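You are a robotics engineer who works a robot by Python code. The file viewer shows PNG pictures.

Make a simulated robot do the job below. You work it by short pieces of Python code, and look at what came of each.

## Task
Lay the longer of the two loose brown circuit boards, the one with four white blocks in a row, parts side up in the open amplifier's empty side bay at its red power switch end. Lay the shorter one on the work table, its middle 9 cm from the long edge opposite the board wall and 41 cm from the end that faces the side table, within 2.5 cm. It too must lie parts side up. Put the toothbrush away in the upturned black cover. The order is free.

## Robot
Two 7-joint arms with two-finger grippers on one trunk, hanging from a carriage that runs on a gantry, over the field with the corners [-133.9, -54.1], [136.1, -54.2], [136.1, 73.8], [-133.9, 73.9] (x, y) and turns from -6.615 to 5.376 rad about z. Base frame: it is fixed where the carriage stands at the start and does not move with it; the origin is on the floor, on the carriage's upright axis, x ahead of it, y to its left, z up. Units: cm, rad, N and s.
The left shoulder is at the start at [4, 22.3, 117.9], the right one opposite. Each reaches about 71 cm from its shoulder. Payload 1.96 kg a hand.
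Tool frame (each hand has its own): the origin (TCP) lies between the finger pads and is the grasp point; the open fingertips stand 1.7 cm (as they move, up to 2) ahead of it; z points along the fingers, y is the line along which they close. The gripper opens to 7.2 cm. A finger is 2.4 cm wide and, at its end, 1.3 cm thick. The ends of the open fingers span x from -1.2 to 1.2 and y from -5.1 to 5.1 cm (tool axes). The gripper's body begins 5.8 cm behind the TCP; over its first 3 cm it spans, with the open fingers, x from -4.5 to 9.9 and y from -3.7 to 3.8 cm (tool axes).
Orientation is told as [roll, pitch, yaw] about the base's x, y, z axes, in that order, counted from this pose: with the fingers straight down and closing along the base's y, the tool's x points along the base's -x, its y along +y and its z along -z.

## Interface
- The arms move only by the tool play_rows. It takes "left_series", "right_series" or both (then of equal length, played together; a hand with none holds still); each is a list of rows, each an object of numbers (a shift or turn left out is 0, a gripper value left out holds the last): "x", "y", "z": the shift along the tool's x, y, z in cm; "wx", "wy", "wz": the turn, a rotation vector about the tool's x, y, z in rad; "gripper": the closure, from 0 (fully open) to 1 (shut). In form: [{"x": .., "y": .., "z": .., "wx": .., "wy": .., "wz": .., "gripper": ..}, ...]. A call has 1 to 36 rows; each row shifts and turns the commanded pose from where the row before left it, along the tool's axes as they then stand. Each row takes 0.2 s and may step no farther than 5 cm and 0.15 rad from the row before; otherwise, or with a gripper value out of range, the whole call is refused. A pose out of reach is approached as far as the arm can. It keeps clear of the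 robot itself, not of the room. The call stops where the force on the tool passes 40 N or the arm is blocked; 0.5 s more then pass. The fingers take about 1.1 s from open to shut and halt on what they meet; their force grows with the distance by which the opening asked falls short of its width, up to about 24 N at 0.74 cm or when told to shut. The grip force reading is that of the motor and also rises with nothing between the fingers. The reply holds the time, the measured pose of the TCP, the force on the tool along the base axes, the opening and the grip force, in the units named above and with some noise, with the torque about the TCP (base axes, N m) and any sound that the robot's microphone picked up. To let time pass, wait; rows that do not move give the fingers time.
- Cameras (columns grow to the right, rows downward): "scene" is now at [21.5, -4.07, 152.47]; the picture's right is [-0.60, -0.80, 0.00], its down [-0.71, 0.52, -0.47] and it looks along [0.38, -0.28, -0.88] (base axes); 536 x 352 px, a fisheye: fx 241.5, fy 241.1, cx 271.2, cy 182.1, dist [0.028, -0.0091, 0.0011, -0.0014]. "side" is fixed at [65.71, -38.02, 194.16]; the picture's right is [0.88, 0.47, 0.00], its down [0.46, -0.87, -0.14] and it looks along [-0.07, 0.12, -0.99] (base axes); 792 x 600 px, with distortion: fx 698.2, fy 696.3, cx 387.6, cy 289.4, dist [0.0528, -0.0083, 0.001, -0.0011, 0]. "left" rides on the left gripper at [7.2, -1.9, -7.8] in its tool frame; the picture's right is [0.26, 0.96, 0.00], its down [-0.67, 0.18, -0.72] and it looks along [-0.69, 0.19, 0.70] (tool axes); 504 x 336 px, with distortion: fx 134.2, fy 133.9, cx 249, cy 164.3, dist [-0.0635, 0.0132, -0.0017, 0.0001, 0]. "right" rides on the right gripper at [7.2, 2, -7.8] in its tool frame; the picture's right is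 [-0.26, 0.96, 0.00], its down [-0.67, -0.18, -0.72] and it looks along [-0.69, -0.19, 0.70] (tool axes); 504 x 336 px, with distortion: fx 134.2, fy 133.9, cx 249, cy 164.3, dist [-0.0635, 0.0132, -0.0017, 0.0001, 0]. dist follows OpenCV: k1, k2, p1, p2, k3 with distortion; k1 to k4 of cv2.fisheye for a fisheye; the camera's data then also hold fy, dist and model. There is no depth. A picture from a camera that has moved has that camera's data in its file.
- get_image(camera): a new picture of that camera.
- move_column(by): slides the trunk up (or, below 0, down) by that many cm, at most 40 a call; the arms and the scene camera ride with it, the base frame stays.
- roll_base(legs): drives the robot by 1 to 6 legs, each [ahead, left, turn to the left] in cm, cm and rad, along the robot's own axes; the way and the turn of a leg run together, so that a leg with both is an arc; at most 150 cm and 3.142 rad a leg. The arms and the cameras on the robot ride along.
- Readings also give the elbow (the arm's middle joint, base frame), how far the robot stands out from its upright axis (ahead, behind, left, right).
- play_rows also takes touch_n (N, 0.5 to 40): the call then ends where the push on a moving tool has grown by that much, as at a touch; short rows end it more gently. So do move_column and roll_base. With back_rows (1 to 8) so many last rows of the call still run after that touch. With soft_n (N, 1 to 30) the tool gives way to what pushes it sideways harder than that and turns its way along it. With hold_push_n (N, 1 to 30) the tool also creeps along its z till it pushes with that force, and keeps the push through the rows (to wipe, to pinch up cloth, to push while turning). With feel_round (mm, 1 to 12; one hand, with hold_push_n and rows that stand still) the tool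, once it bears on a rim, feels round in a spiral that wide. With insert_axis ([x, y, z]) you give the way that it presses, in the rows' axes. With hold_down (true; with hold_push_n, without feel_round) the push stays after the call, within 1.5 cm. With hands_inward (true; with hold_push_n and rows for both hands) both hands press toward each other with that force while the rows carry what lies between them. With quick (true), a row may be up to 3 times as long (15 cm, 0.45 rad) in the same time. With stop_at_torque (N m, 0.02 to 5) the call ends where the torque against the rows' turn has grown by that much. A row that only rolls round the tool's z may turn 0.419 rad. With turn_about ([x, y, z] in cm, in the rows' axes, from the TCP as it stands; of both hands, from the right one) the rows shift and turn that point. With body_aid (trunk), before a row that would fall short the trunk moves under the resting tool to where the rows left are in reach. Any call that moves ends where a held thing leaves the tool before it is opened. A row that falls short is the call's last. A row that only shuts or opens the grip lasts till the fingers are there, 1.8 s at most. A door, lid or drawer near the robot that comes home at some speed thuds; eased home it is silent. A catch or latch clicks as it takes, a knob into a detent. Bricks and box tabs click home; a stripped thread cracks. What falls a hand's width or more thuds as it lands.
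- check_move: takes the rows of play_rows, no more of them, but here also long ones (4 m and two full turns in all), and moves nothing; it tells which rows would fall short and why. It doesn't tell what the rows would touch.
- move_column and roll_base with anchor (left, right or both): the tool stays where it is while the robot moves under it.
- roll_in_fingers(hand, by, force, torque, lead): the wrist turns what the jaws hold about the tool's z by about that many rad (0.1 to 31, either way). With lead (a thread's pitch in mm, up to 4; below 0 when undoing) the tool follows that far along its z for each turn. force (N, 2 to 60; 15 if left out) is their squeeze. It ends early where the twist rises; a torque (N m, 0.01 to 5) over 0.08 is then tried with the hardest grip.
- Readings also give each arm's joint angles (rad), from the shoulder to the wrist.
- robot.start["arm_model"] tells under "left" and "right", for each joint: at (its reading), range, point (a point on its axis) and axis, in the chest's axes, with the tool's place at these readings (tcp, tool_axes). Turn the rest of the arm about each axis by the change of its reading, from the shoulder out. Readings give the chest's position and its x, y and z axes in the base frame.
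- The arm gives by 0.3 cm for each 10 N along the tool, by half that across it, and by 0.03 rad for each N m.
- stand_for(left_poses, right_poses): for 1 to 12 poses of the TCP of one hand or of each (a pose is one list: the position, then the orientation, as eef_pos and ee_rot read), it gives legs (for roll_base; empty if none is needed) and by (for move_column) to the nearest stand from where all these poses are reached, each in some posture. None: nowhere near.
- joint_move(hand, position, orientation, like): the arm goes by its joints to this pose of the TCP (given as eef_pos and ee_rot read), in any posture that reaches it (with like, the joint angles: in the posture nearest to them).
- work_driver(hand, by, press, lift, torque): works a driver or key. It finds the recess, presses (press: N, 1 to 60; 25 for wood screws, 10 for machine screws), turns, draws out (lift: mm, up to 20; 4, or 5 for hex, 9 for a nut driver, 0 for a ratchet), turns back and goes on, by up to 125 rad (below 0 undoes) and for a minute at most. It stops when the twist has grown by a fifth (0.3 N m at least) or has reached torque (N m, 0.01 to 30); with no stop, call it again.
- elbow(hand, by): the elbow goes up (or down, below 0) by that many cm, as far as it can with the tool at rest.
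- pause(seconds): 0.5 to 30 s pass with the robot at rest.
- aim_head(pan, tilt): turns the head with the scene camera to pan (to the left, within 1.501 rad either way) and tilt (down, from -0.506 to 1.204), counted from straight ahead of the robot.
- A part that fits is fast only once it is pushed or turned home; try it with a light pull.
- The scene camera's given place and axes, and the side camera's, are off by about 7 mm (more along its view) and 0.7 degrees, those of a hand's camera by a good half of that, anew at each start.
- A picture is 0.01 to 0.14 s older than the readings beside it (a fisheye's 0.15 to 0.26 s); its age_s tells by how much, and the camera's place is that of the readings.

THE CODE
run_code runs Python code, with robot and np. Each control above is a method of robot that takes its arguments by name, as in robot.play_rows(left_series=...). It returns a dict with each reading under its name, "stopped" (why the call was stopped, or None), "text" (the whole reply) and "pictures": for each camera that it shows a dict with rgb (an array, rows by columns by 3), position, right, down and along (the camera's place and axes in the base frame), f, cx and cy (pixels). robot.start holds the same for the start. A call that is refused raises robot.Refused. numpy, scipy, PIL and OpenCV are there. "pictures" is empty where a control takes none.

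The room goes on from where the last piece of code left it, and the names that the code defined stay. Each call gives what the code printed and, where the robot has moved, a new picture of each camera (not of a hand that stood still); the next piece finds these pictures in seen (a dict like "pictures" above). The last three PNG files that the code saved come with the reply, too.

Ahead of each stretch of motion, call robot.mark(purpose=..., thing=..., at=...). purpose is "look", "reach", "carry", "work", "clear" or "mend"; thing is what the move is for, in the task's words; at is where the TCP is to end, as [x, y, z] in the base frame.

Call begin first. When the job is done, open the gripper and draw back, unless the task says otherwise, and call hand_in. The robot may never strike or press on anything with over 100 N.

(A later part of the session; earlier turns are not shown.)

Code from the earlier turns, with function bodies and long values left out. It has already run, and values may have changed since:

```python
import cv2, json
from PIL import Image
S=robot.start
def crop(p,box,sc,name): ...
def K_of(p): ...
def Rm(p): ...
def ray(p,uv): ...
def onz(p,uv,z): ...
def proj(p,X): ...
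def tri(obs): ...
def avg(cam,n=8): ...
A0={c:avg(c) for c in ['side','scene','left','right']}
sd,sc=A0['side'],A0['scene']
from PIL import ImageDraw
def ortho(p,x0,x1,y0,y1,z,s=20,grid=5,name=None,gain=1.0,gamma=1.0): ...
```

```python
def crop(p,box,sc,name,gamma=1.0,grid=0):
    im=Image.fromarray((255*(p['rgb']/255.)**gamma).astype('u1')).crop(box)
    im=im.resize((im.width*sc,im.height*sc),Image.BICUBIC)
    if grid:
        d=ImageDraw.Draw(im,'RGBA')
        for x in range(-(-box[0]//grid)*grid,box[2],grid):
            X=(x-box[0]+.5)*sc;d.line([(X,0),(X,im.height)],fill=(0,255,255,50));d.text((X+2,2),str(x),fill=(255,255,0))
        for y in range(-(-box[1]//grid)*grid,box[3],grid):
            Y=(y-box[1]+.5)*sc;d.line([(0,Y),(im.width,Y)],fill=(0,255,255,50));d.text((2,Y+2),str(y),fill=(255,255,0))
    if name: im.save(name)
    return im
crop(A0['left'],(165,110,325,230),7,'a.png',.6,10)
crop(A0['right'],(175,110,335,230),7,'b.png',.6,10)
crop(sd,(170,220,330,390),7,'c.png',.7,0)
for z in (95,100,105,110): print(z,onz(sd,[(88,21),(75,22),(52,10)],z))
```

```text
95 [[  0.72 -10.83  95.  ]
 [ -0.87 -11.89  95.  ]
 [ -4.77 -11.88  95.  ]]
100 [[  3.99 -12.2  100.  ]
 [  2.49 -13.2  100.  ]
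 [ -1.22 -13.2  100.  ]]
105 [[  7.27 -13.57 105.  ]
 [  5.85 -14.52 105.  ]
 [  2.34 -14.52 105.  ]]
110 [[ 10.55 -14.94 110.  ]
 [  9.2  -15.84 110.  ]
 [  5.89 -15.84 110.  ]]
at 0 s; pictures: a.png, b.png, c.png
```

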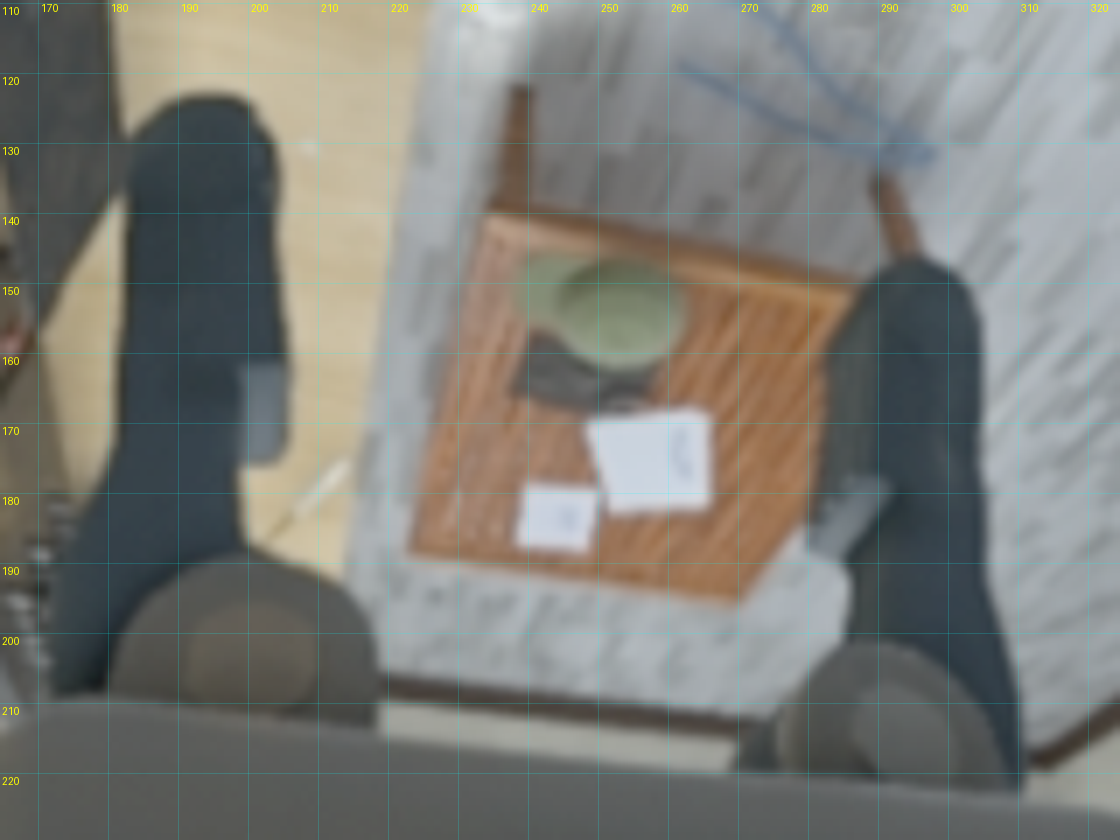

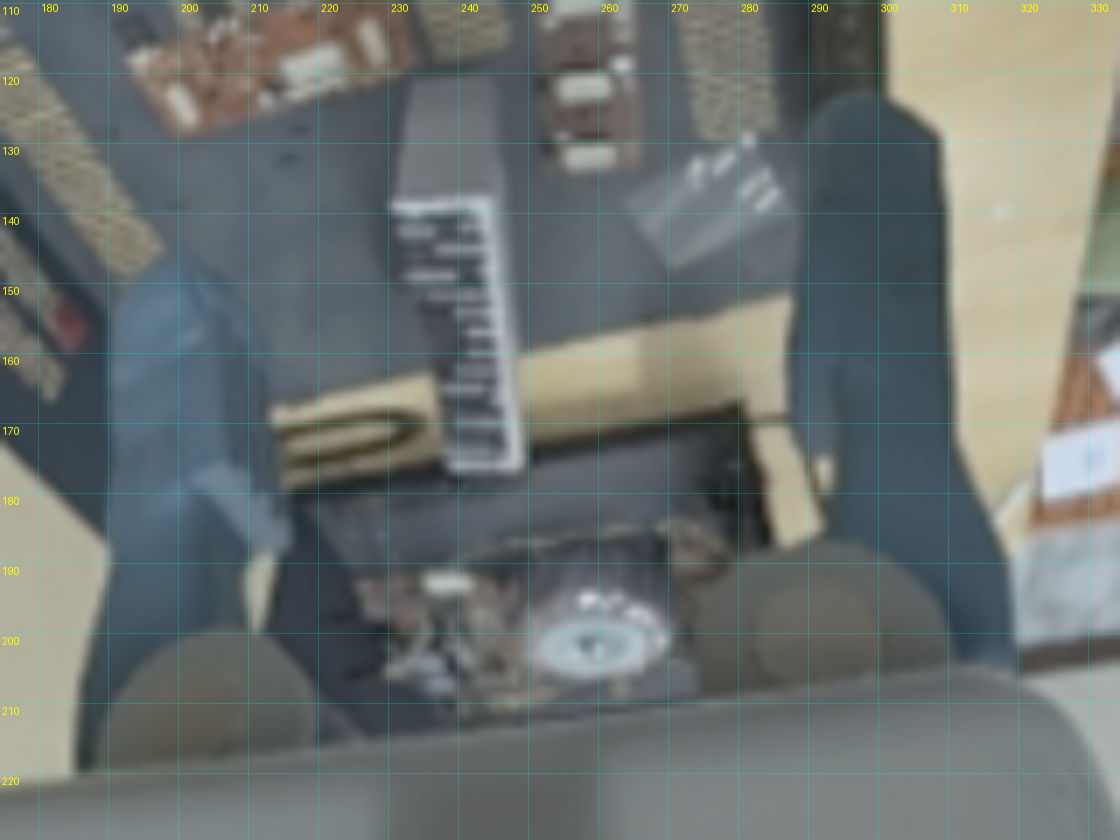

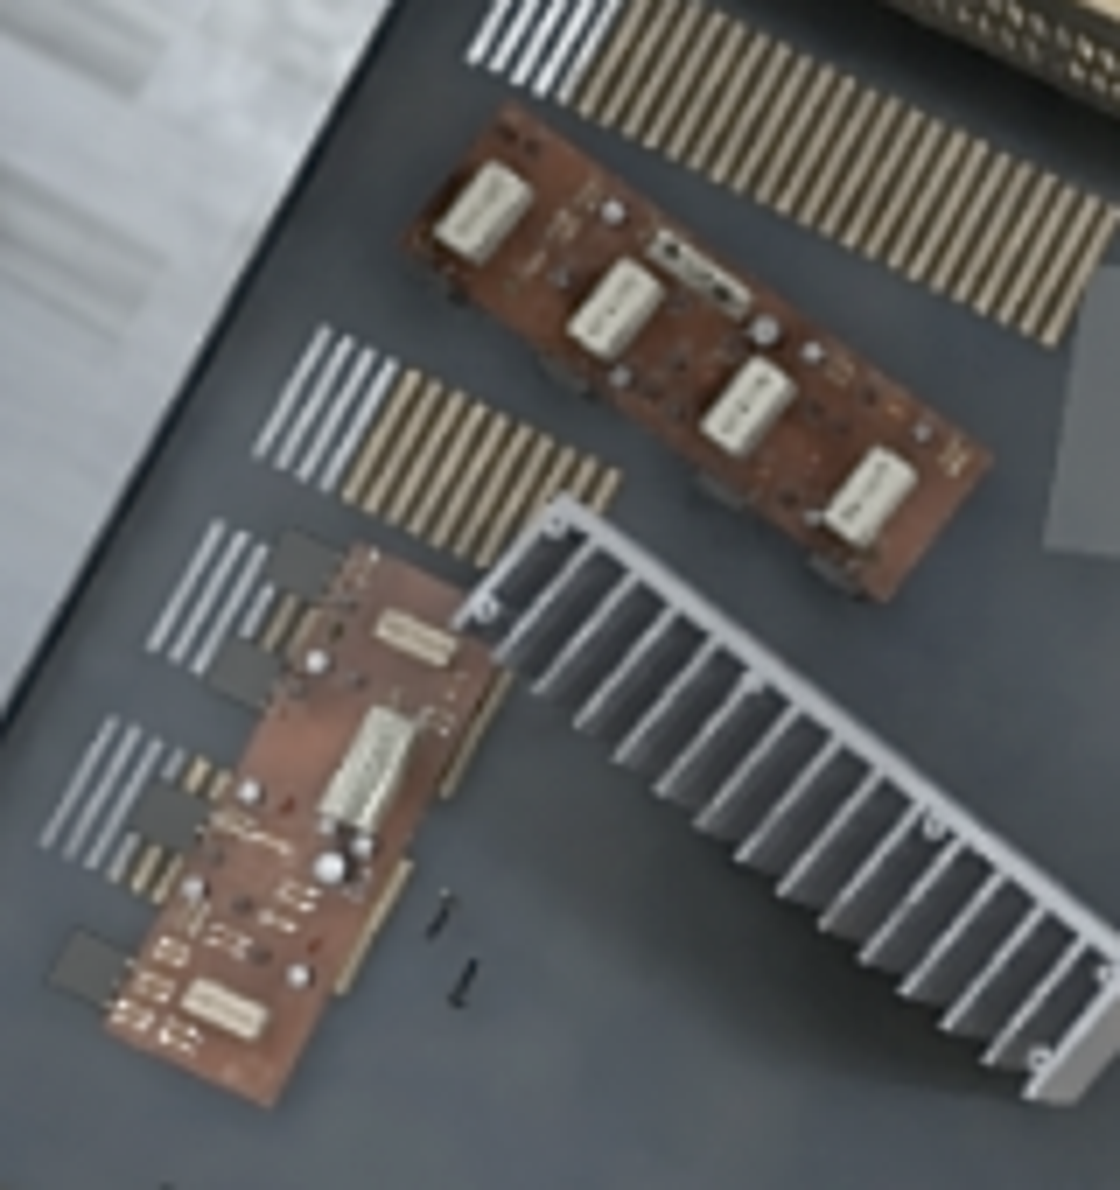

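```python
from scipy.spatial.transform import Rotation as Ro
R0=np.diag([-1.,1,-1])
def Rof(rpy): return Ro.from_euler('xyz',rpy).as_matrix()@R0
last=dict(S)
def pose(h,r=None):
    r=r or last
    return np.array(r[h+'_eef_pos'],float),Rof(r[h+'_ee_rot'])
def intool(p,h,r=None):
    t,R=pose(h,r);q=dict(p);q['position']=R.T@(p['position']-t)
    for k in('right','down','along'):q[k]=R.T@p[k]
    return q
Lt,Rt=intool(A0['left'],'left'),intool(A0['right'],'right')
def onx(p,uv,x):
    d=ray(p,uv);return p['position']+d*(x-p['position'][0])/d[0]
print('pivot -y',tri([(Lt,(200.5,203)),(Rt,(201,212))]))
print('pivot +y',tri([(Lt,(294,215)),(Rt,(291.5,200))]))
print('pad rear -y near',tri([(Lt,(205,161.5)),(Rt,(207,176))]))
print('pad rear -y far',tri([(Lt,(205,175.5)),(Rt,(216.5,186))]))
print('pad rear +y near',tri([(Lt,(287,177.5)),(Rt,(287,159))]))
print('pad rear +y far',tri([(Lt,(279,187)),(Rt,(287.5,173))]))
print('tip',tri([(Lt,(196,123)),(Rt,(199,145))]),tri([(Lt,(295,146.5)),(Rt,(297,122.5))]))
print(onx(Rt,(202,149),0.9),onx(Rt,(205.5,160),1.2),onx(Rt,(207,176),1.2))
ortho(sd,27,48,-36,-23,72.5,50,1,name='a.png',gamma=.7)
ortho(sd,27,44,-55,-35,72.5,50,1,name='b.png',gamma=.7)
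ortho(sd,58,84,-61,-20,73.5,28,2,name='c.png',gamma=.7)
```

```text
pivot -y (array([ 0.6 , -2.73, -4.52]), [array([ 0.5, -2. ]), array([-0. ,  1.8])])
pivot +y (array([ 0.84,  2.4 , -4.65]), [array([ 0.2, -2.2]), array([0.4, 2.5])])
pad rear -y near (array([ 0.32, -3.2 , -1.41]), [array([ 0.1, -0.6]), array([0.1, 0.6])])
pad rear -y far (array([-1.24, -3.15, -1.33]), [array([ 0.3, -1.1]), array([0.1, 1. ])])
pad rear +y near (array([ 0.6 ,  2.75, -1.63]), [array([ 0.5, -2. ]), array([0.3, 2.3])])
pad rear +y far (array([-0.75,  2.69, -1.63]), [array([ 0.2, -1.2]), array([0.2, 1.4])])
tip (array([ 0.57, -4.92,  2.67]), [array([ 0.1, -0.7]), array([0.2, 0.6])]) (array([0.75, 4.36, 2.3 ]), [array([ 0.2, -0.7]), array([0.1, 0.9])])
[ 0.9  -4.09  1.49] [ 1.2  -3.08 -0.51] [ 1.2  -2.55 -2.19]
at 0 s; pictures: a.png, b.png, c.png
```

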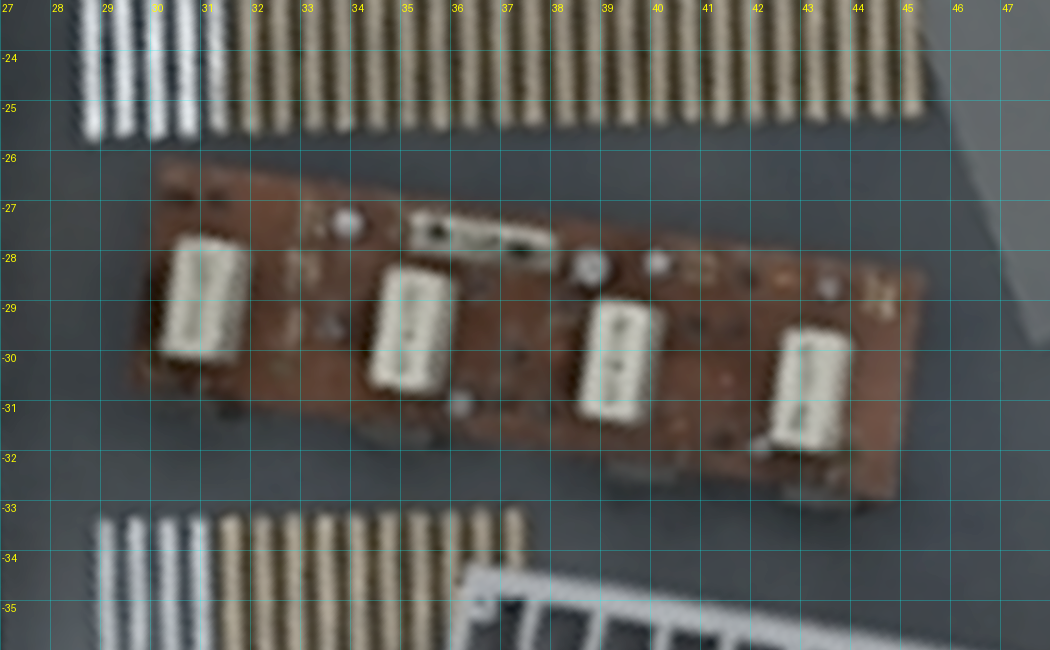

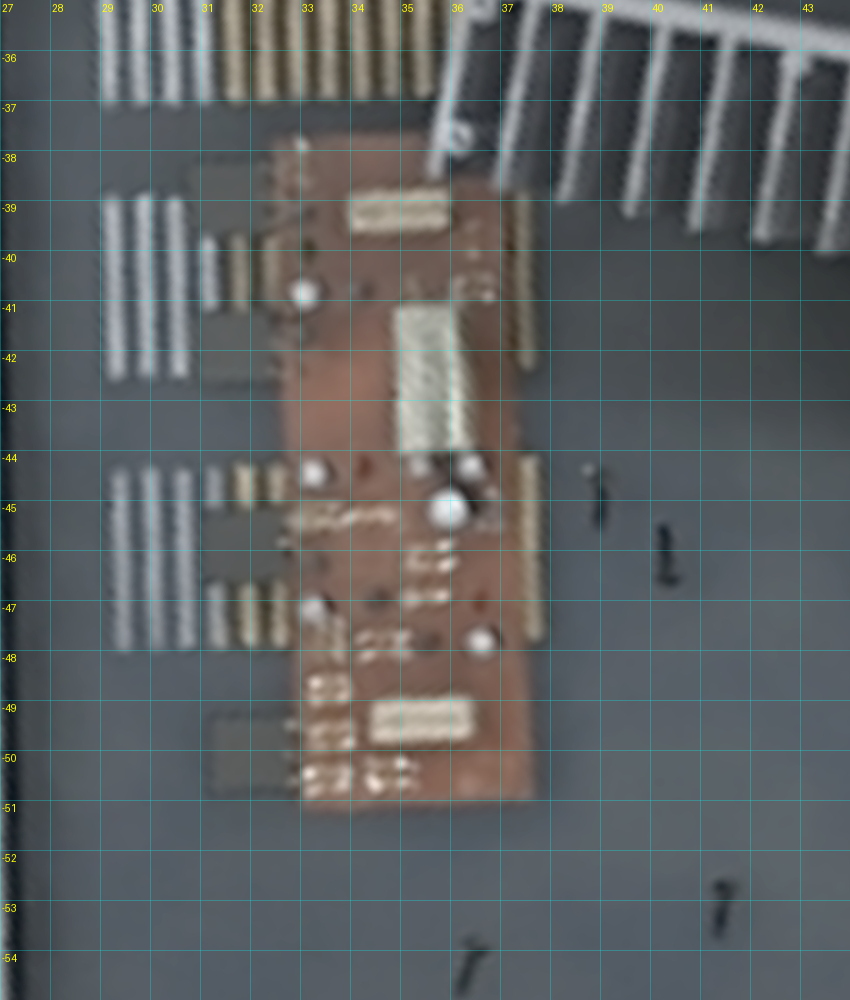

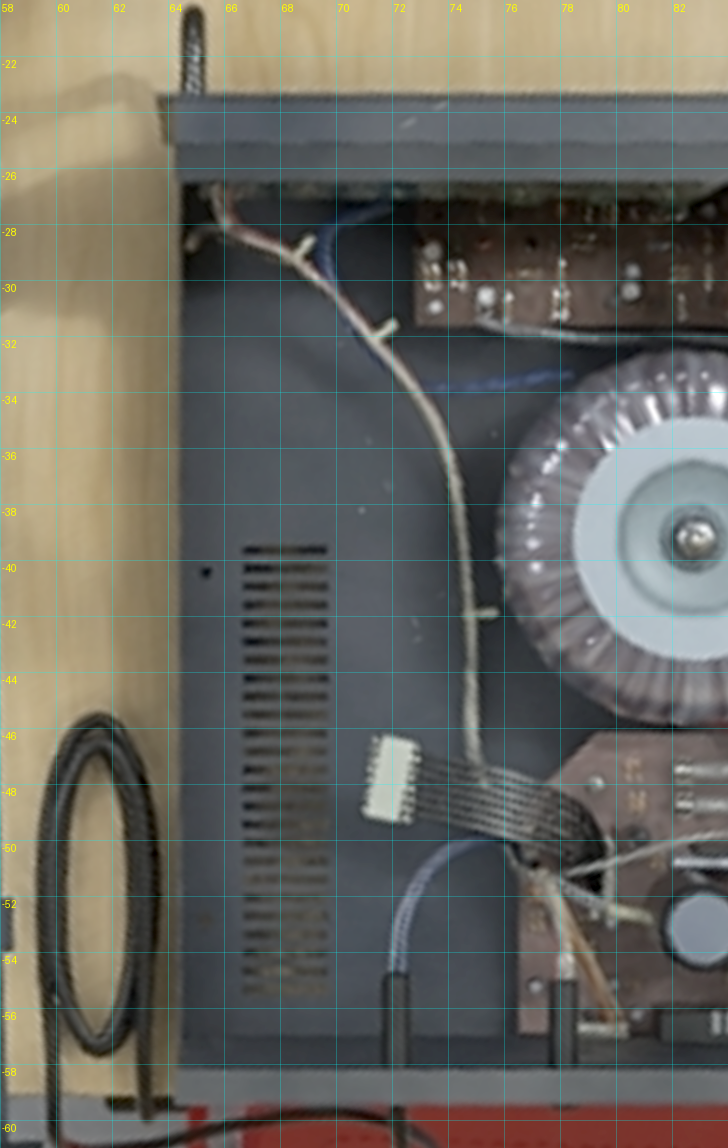

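```python
from scipy.spatial.transform import Slerp
grip={'left':0.,'right':0.}
def plan(h,pts,rpy=None,g=None,step=3.5,rstep=0.12,blend=4.,rwin=(0,1),gwin=(0,1),start=None,nmin=2):
    p0,Ra=start or pose(h)
    P=[p0]+[np.array(q,float) for q in pts]
    C=[P[0]]
    for i in range(1,len(P)-1):
        a,b,c=P[i-1],P[i],P[i+1]
        la,lc=np.linalg.norm(a-b),np.linalg.norm(c-b)
        A=b+(a-b)*min(blend/la,.5);B=b+(c-b)*min(blend/lc,.5)
        C+=[(1-t)**2*A+2*t*(1-t)*b+t*t*B for t in np.linspace(0,1,12)]
    C.append(P[-1]);C=np.array(C)
    s=np.r_[0,np.cumsum(np.linalg.norm(np.diff(C,axis=0),axis=1)+1e-9)];L=s[-1]
    Rb=Ra if rpy is None else Rof(rpy)
    rv=Ro.from_matrix(Ra.T@Rb).as_rotvec()
    def prof(t,a=.25):
        v=1/(1-a)
        return np.where(t<a,v*t*t/2/a,np.where(t>1-a,1-v*(1-t)**2/2/a,v*(t-a/2)))
    for n in range(nmin,200):
        u=prof(np.linspace(0,1,n+1))
        w=prof(np.clip((u-rwin[0])/(rwin[1]-rwin[0]),0,1),.12)
        if np.diff(u).max()*L<=step and np.diff(w).max()*np.linalg.norm(rv)<=rstep:break
    Q=np.stack([np.interp(u*L,s,C[:,k]) for k in range(3)],1)
    Rs=[Ra@Ro.from_rotvec(rv*k).as_matrix() for k in w]
    rows=[]
    for i in range(n):
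        d=Rs[i].T@(Q[i+1]-Q[i]);r=Ro.from_matrix(Rs[i].T@Rs[i+1]).as_rotvec()
        row=dict(zip(('x','y','z','wx','wy','wz'),map(float,np.r_[d,r])))
        if g is not None:
            row['gripper']=float(grip[h]+(g-grip[h])*np.clip((u[i+1]-gwin[0])/(gwin[1]-gwin[0]),0,1))
        rows.append(row)
    return rows
def show(r,hs=('left','right')):
    last.update({k:v for k,v in r.items() if k!='pictures'})
    print('t',r.get('t'),'stopped',r['stopped'])
    for h in hs:
        print(h,*[(k,r.get(h+'_'+k)) for k in('eef_pos','ee_rot','ft_force','finger_gap','grip_force','elbow')])
    for l in r['text'].split('\n'):
        if not l.startswith(('left_','right_','t:','trunk travel','stands out','chest axes','head pan')): print('  |',l)
def play(h,rows,**kw):
    r=robot.play_rows(**{h+'_series':rows},**kw)
    for q in rows:
        if 'gripper' in q: grip[h]=q['gripper']
    show(r,(h,));return r
yawL=np.radians(-8.5)
rows=plan('right',[(36.8,-30.8,95),(36.8,-30.8,85.5)],[0,0,yawL],g=0.14,blend=7)
print(len(rows),robot.check_move(right_series=rows)['text'])
robot.mark(purpose='reach',thing='longer circuit board',at=[36.8,-30.8,85.5])
r1=play('right',rows)
```

```text
10 every row is in reach
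t 2.8 stopped None
right ('eef_pos', [36.88, -30.79, 85.57]) ('ee_rot', [-0.002, 0.0, -0.144]) ('ft_force', [1.1, -1.2, -1.5]) ('finger_gap', 6.15) ('grip_force', 0.0) ('elbow', [28.06, -23.75, 127.81])
  | right joints allow a turn about the tool's z of: [3.491, -3.316]
  | robot x, y, heading: [-0.1, 0.29, 0.001]
  | chest position: [-0.03, 0.03, 118.0]
at 3 s; pictures: scene, right, side
```

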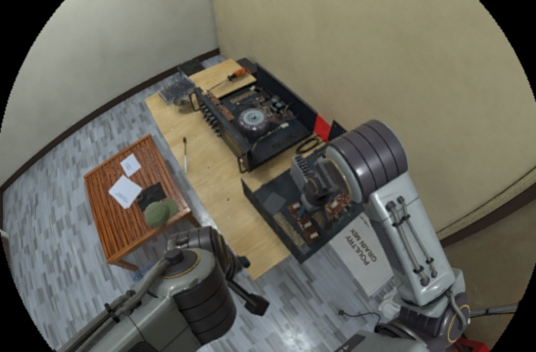

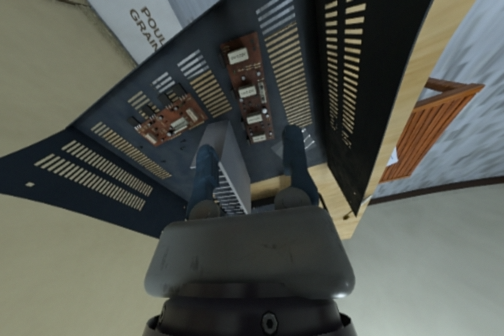

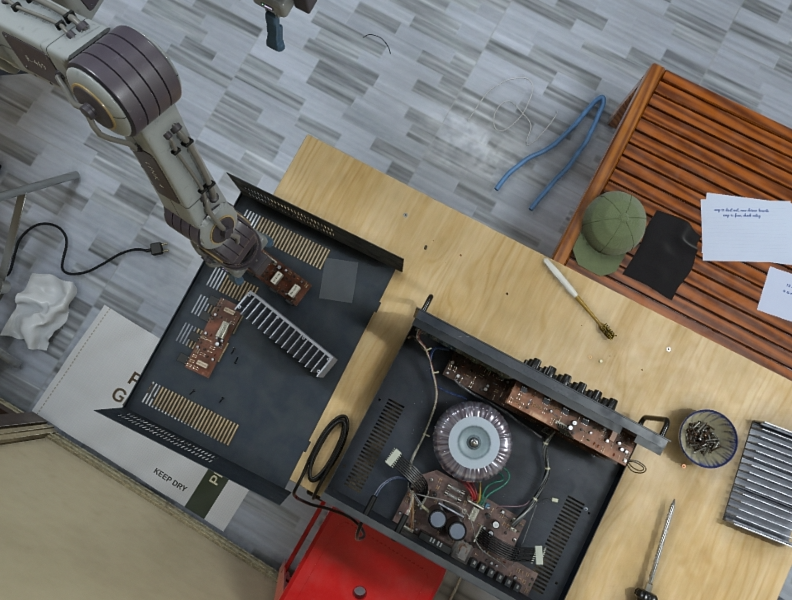

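```python
H1=avg('right')
ims=[ortho(p,26,48,-55,-20,72.2,25,2,gamma=.7) for p in (H1,A0['left'])]
def cat(ims,name):
    W=sum(i.width for i in ims);o=Image.new('RGB',(W,max(i.height for i in ims)));x=0
    for i in ims:o.paste(i,(x,0));x+=i.width
    o.save(name)
cat(ims,'a.png')
crop(H1,(120,10,320,170),6,'b.png',.7,10)
crop(A0['left'],(0,0,170,140),7,'c.png',.7,10)
```

```text
at 3 s; pictures: a.png, b.png, c.png
```

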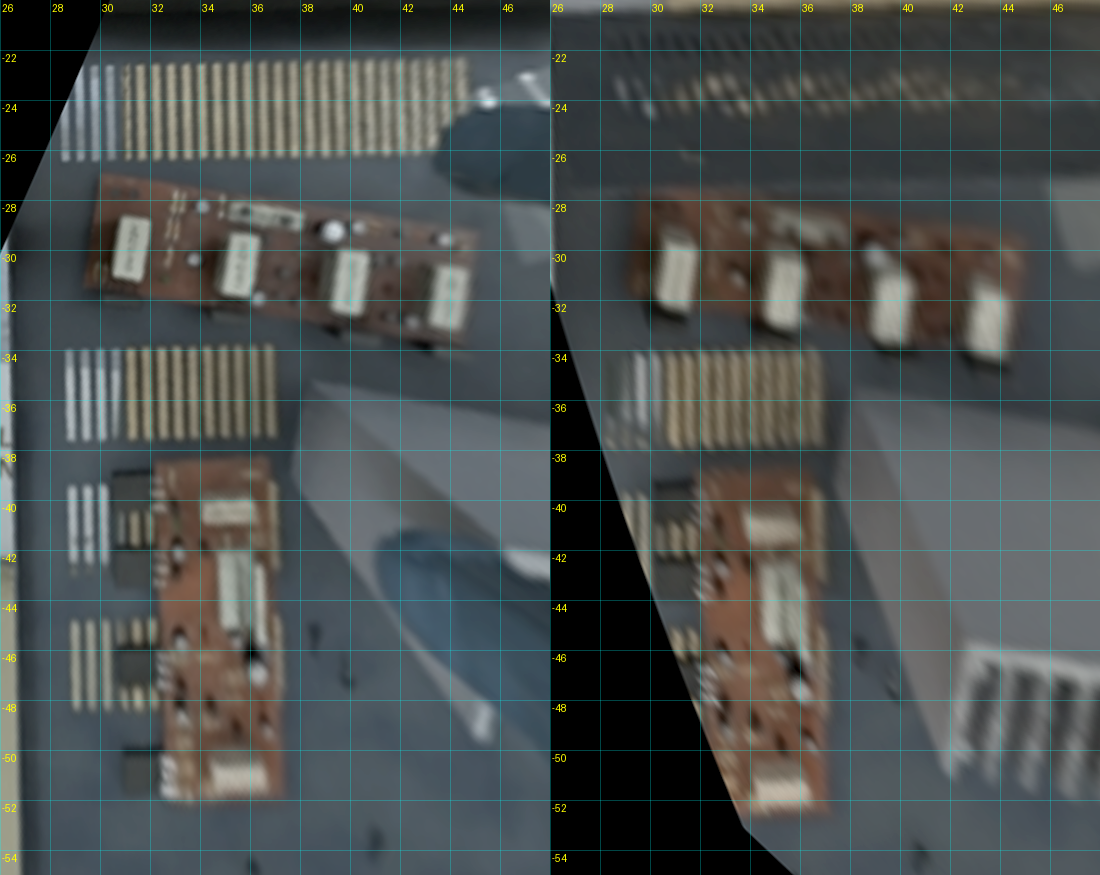

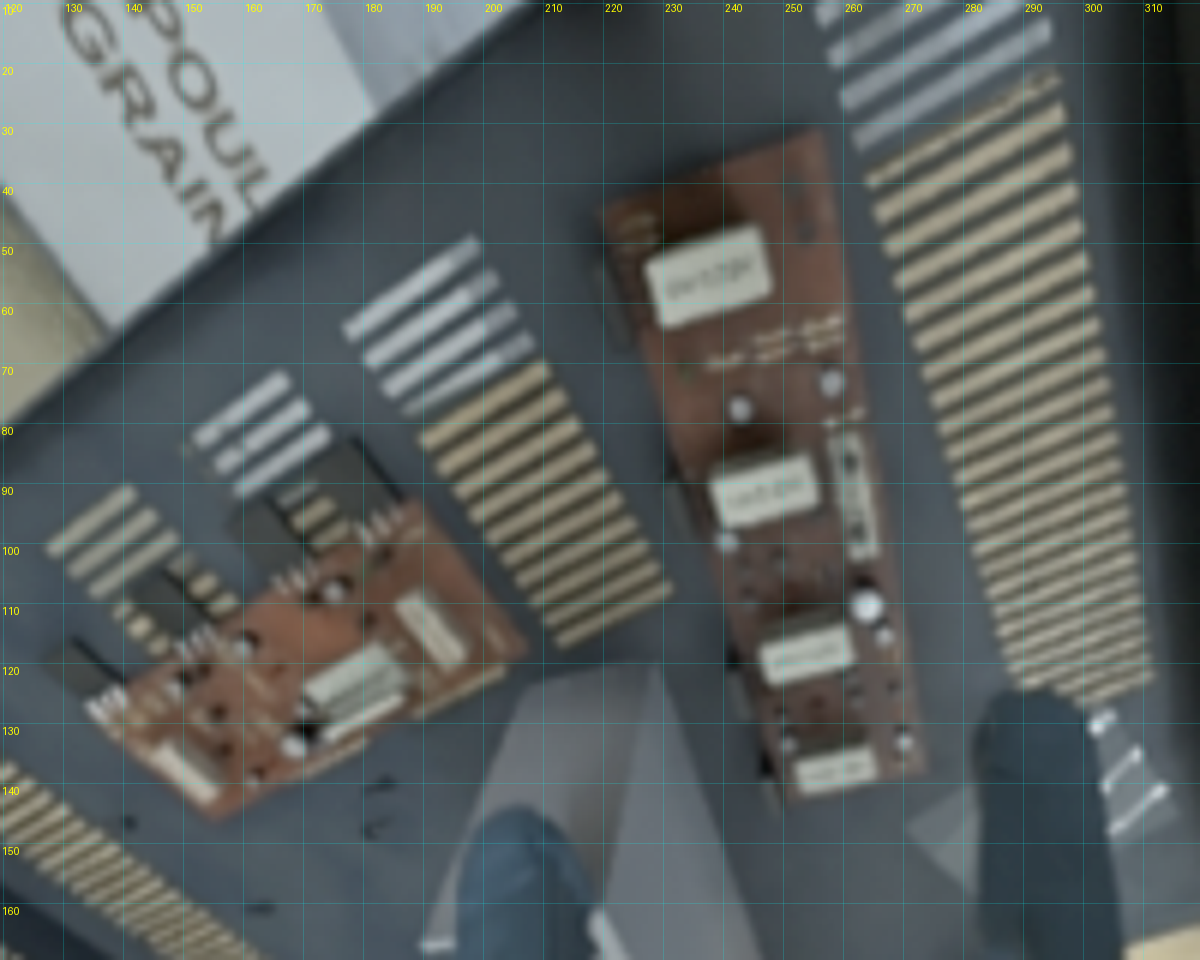

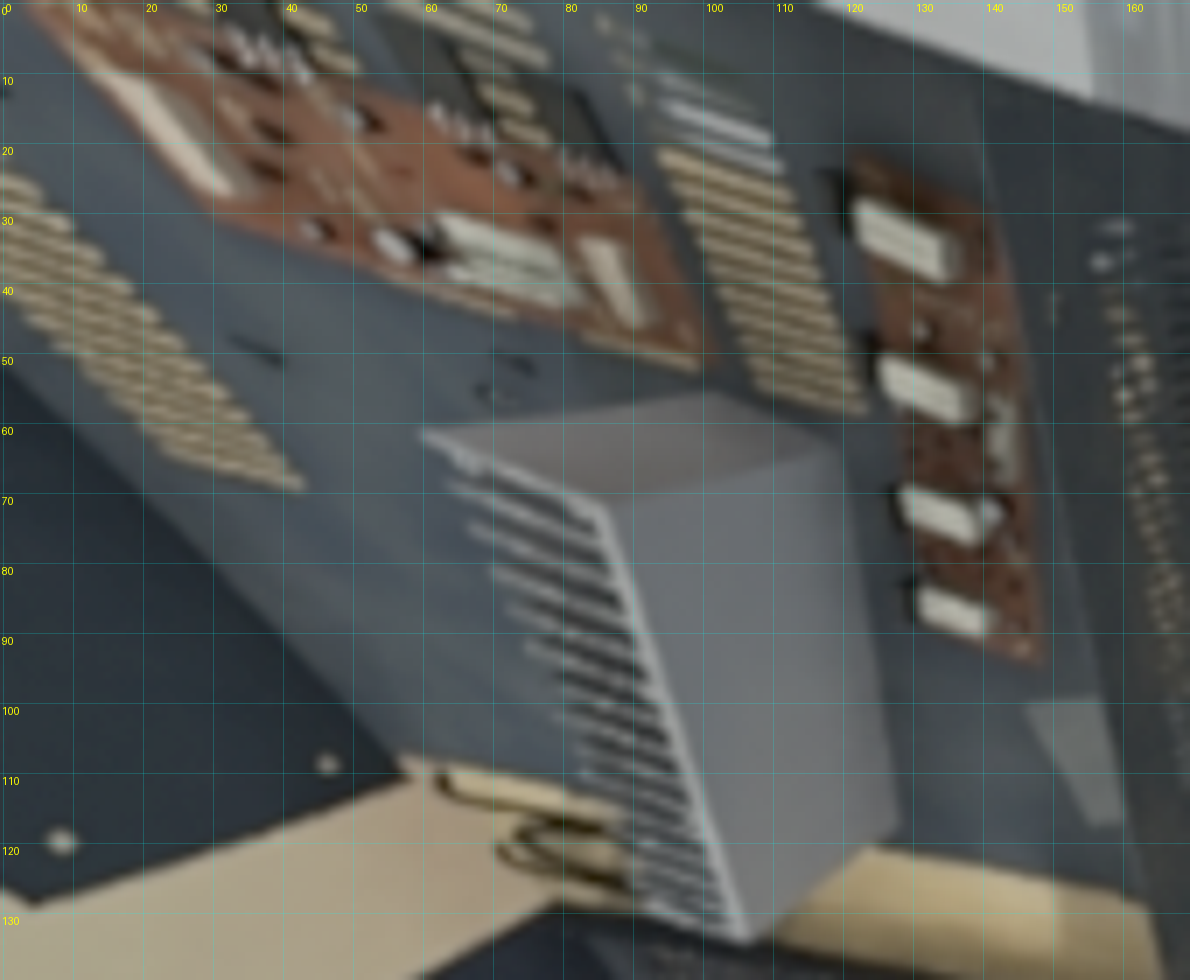

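```python
robot.mark(purpose='reach',thing='longer circuit board',at=[37.0,-30.4,74.0])
r2=play('right',plan('right',[(36.9,-30.4,83),(36.95,-30.4,76.2)],[0,0,yawL],g=0.19,step=2.2,blend=2,gwin=(0,.3)))
H2=avg('right')
cat([ortho(H2,26,48,-55,-20,z,25,2,gamma=.7) for z in (72.2,71.8)],'a.png')
crop(H2,(120,30,360,220),5,'b.png',.7,10)
```

```text
t 4.4 stopped None
right ('eef_pos', [36.86, -30.28, 76.18]) ('ee_rot', [-0.002, 0.0, -0.153]) ('ft_force', [0.5, 0.1, 0.3]) ('finger_gap', 5.8) ('grip_force', 0.2) ('elbow', [30.03, -25.0, 119.54])
  | right joints allow a turn about the tool's z of: [3.665, -3.665]
  | robot x, y, heading: [-0.1, 0.29, 0.001]
  | chest position: [-0.03, 0.03, 118.0]
at 4 s; pictures: scene, right, side, a.png, b.png
```

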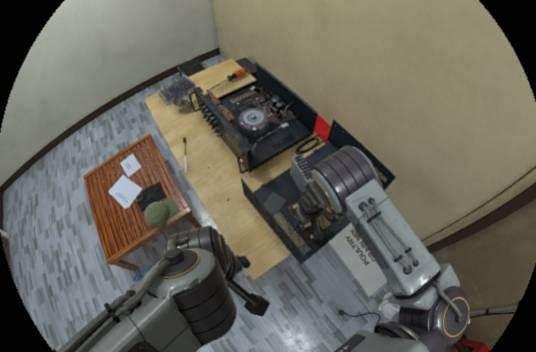

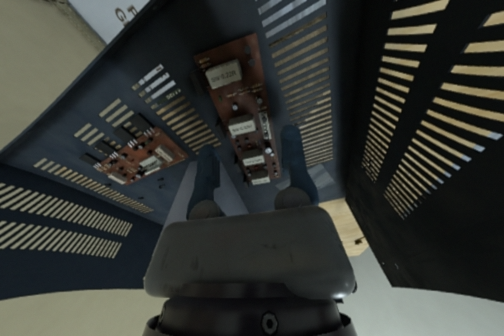

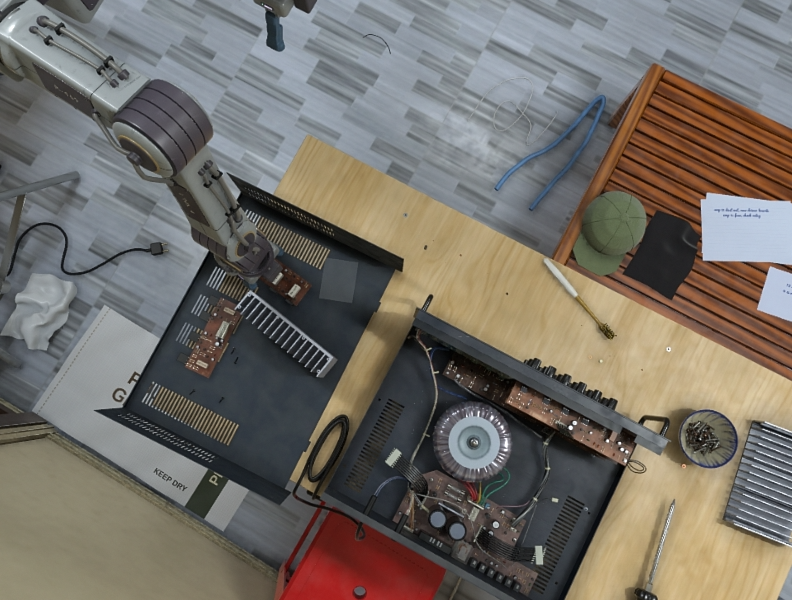

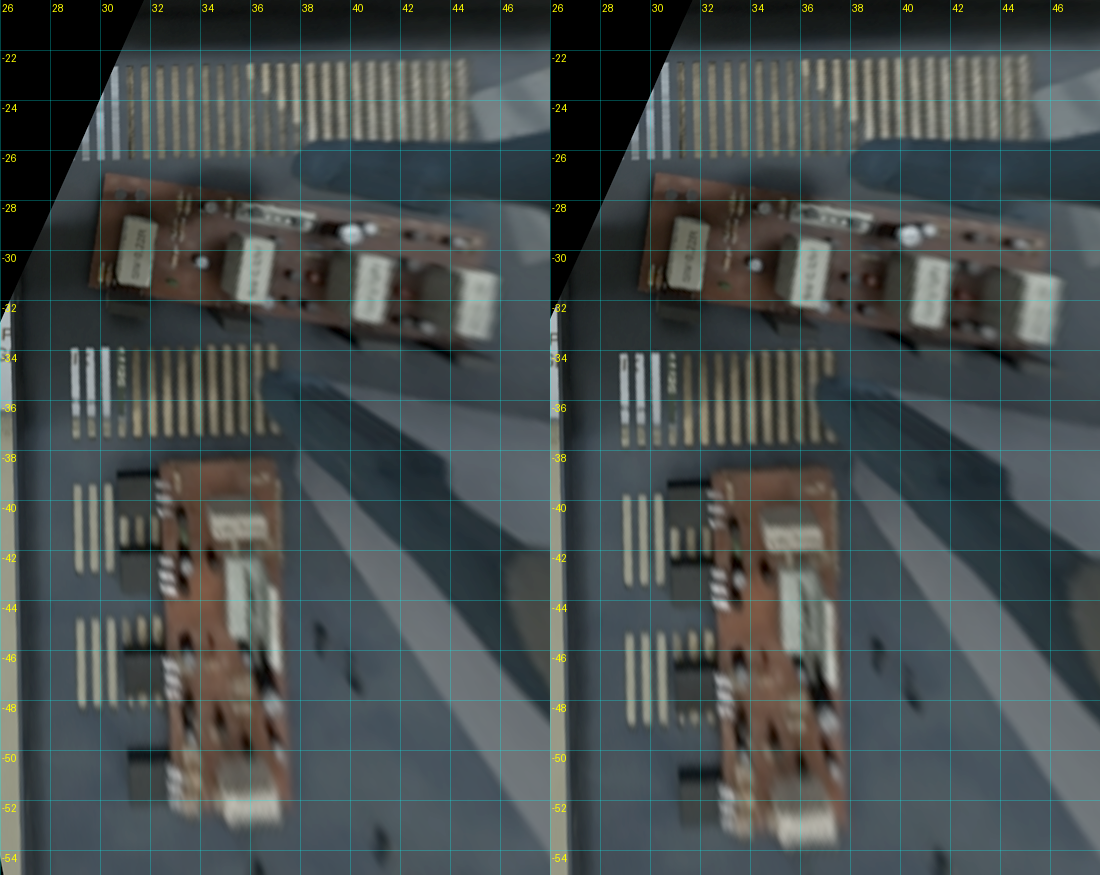

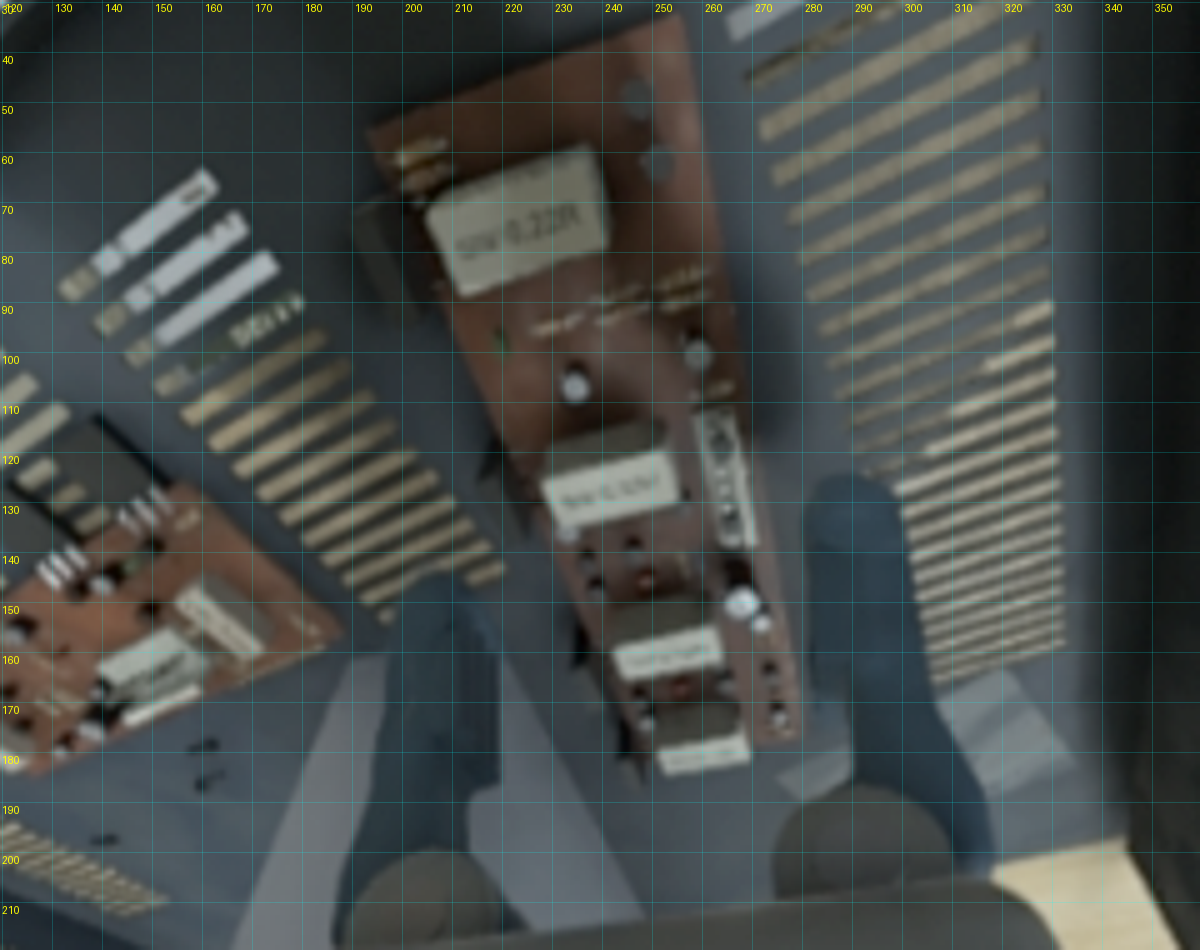

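```python
def rows_to(h,pts,g=None,start=None):
    p,R=start or pose(h);rows=[]
    for q in pts:
        q=np.array(q,float);d=R.T@(q-p);p=q
        rows.append(dict(x=float(d[0]),y=float(d[1]),z=float(d[2])))
    return rows
pts=[(37.05,-30.32,75.7),(37.2,-30.35,75.2),(37.2,-30.35,74.8),(37.2,-30.35,74.55)]+[(37.2,-30.35,z) for z in np.arange(74.4,73.3,-.12)]
r3=play('right',rows_to('right',pts),touch_n=2.5)
H3=avg('right',4)
crop(H3,(150,60,350,220),6,'b.png',.7,10)
```

```text
t 6.8 stopped stopped in row 10 (right hand): the force on the tool changed by as much as was asked; the commanded pose now lies on the row's line, as far along as the tool got
right ('eef_pos', [37.27, -30.55, 74.06]) ('ee_rot', [0.0, 0.0, -0.153]) ('ft_force', [-0.5, -0.5, 0.6]) ('finger_gap', 5.8) ('grip_force', 0.4) ('elbow', [30.09, -25.26, 117.02])
  | right joints allow a turn about the tool's z of: [3.84, -4.189]
  | robot x, y, heading: [-0.1, 0.29, 0.001]
  | chest position: [-0.03, 0.03, 118.0]
  | stopped in row 10 (right hand): the force on the tool changed by as much as was asked; the commanded pose now lies on the row's line, as far along as the tool got
at 7 s; pictures: scene, right, side, b.png
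```

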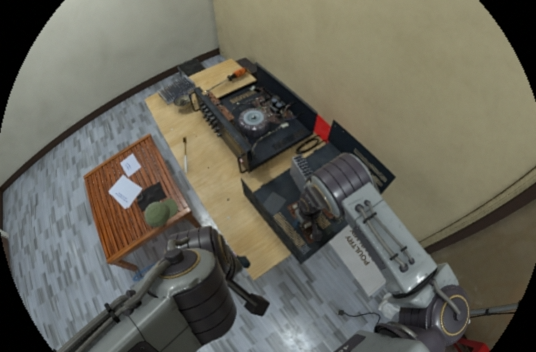

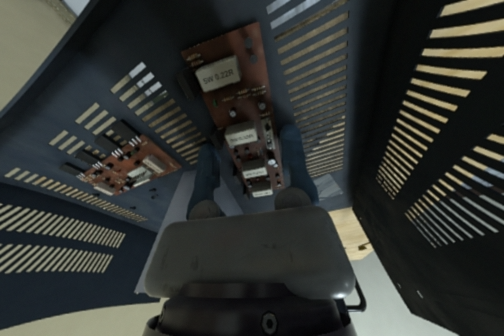

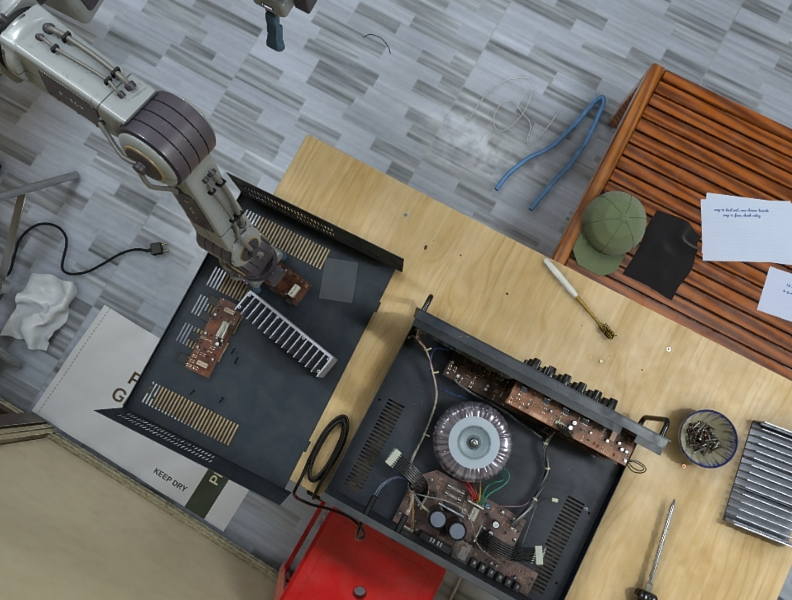

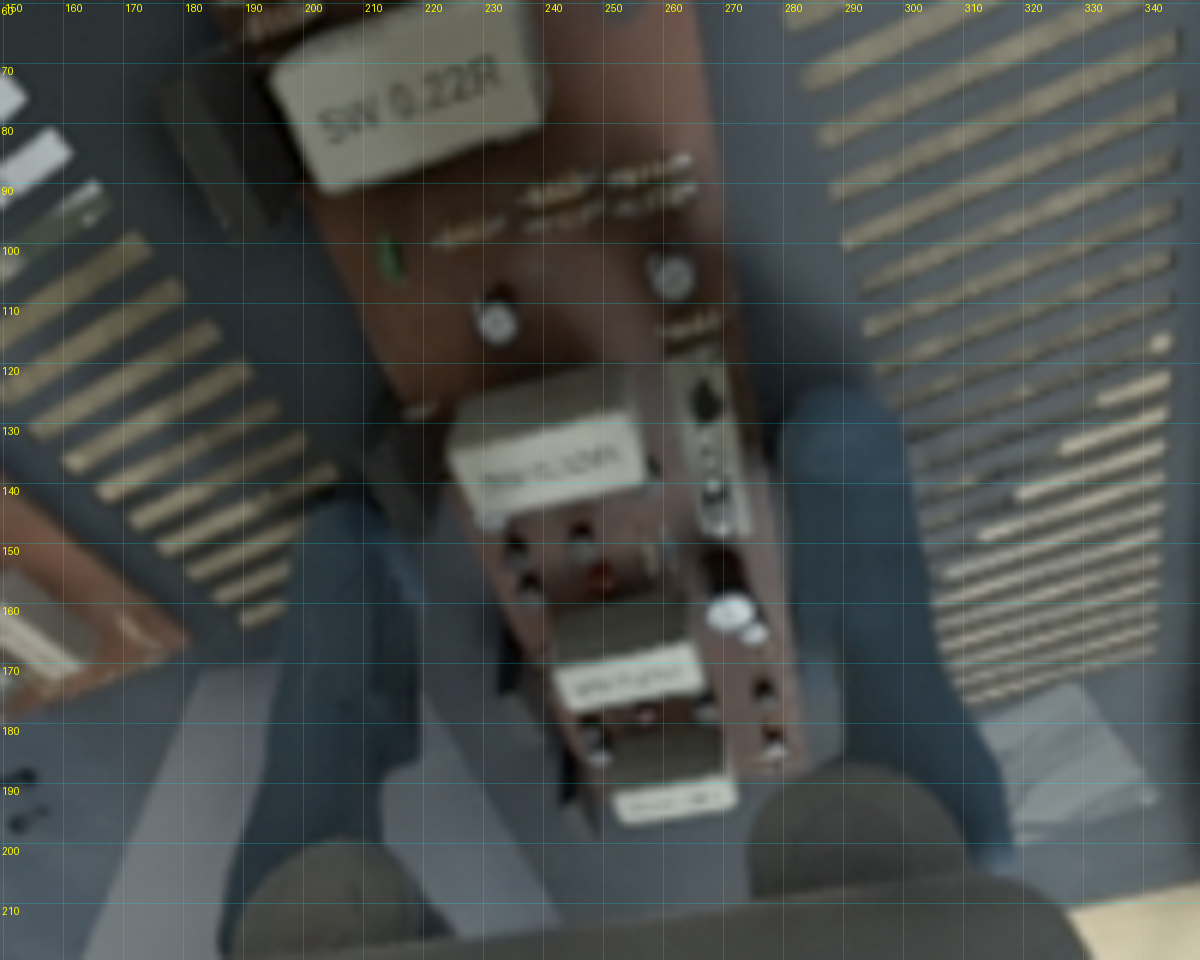

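```python
r4=play('right',[dict(y=.15,z=-.05,gripper=.27),dict(y=.05,gripper=.35),dict(gripper=.42),dict(gripper=.49)])
H4=avg('right',4)
crop(H4,(150,20,350,220),5,'b.png',.7,10)
```

```text
t 8.3 stopped None
right ('eef_pos', [37.32, -30.15, 74.51]) ('ee_rot', [-0.001, -0.003, -0.152]) ('ft_force', [-0.5, 1.6, 7.1]) ('finger_gap', 3.79) ('grip_force', 5.7) ('elbow', [30.04, -24.74, 117.58])
  | right joints allow a turn about the tool's z of: [3.84, -4.014]
  | robot x, y, heading: [-0.1, 0.29, 0.001]
  | chest position: [-0.01, 0.02, 118.01]
at 8 s; pictures: scene, right, side, b.png
```

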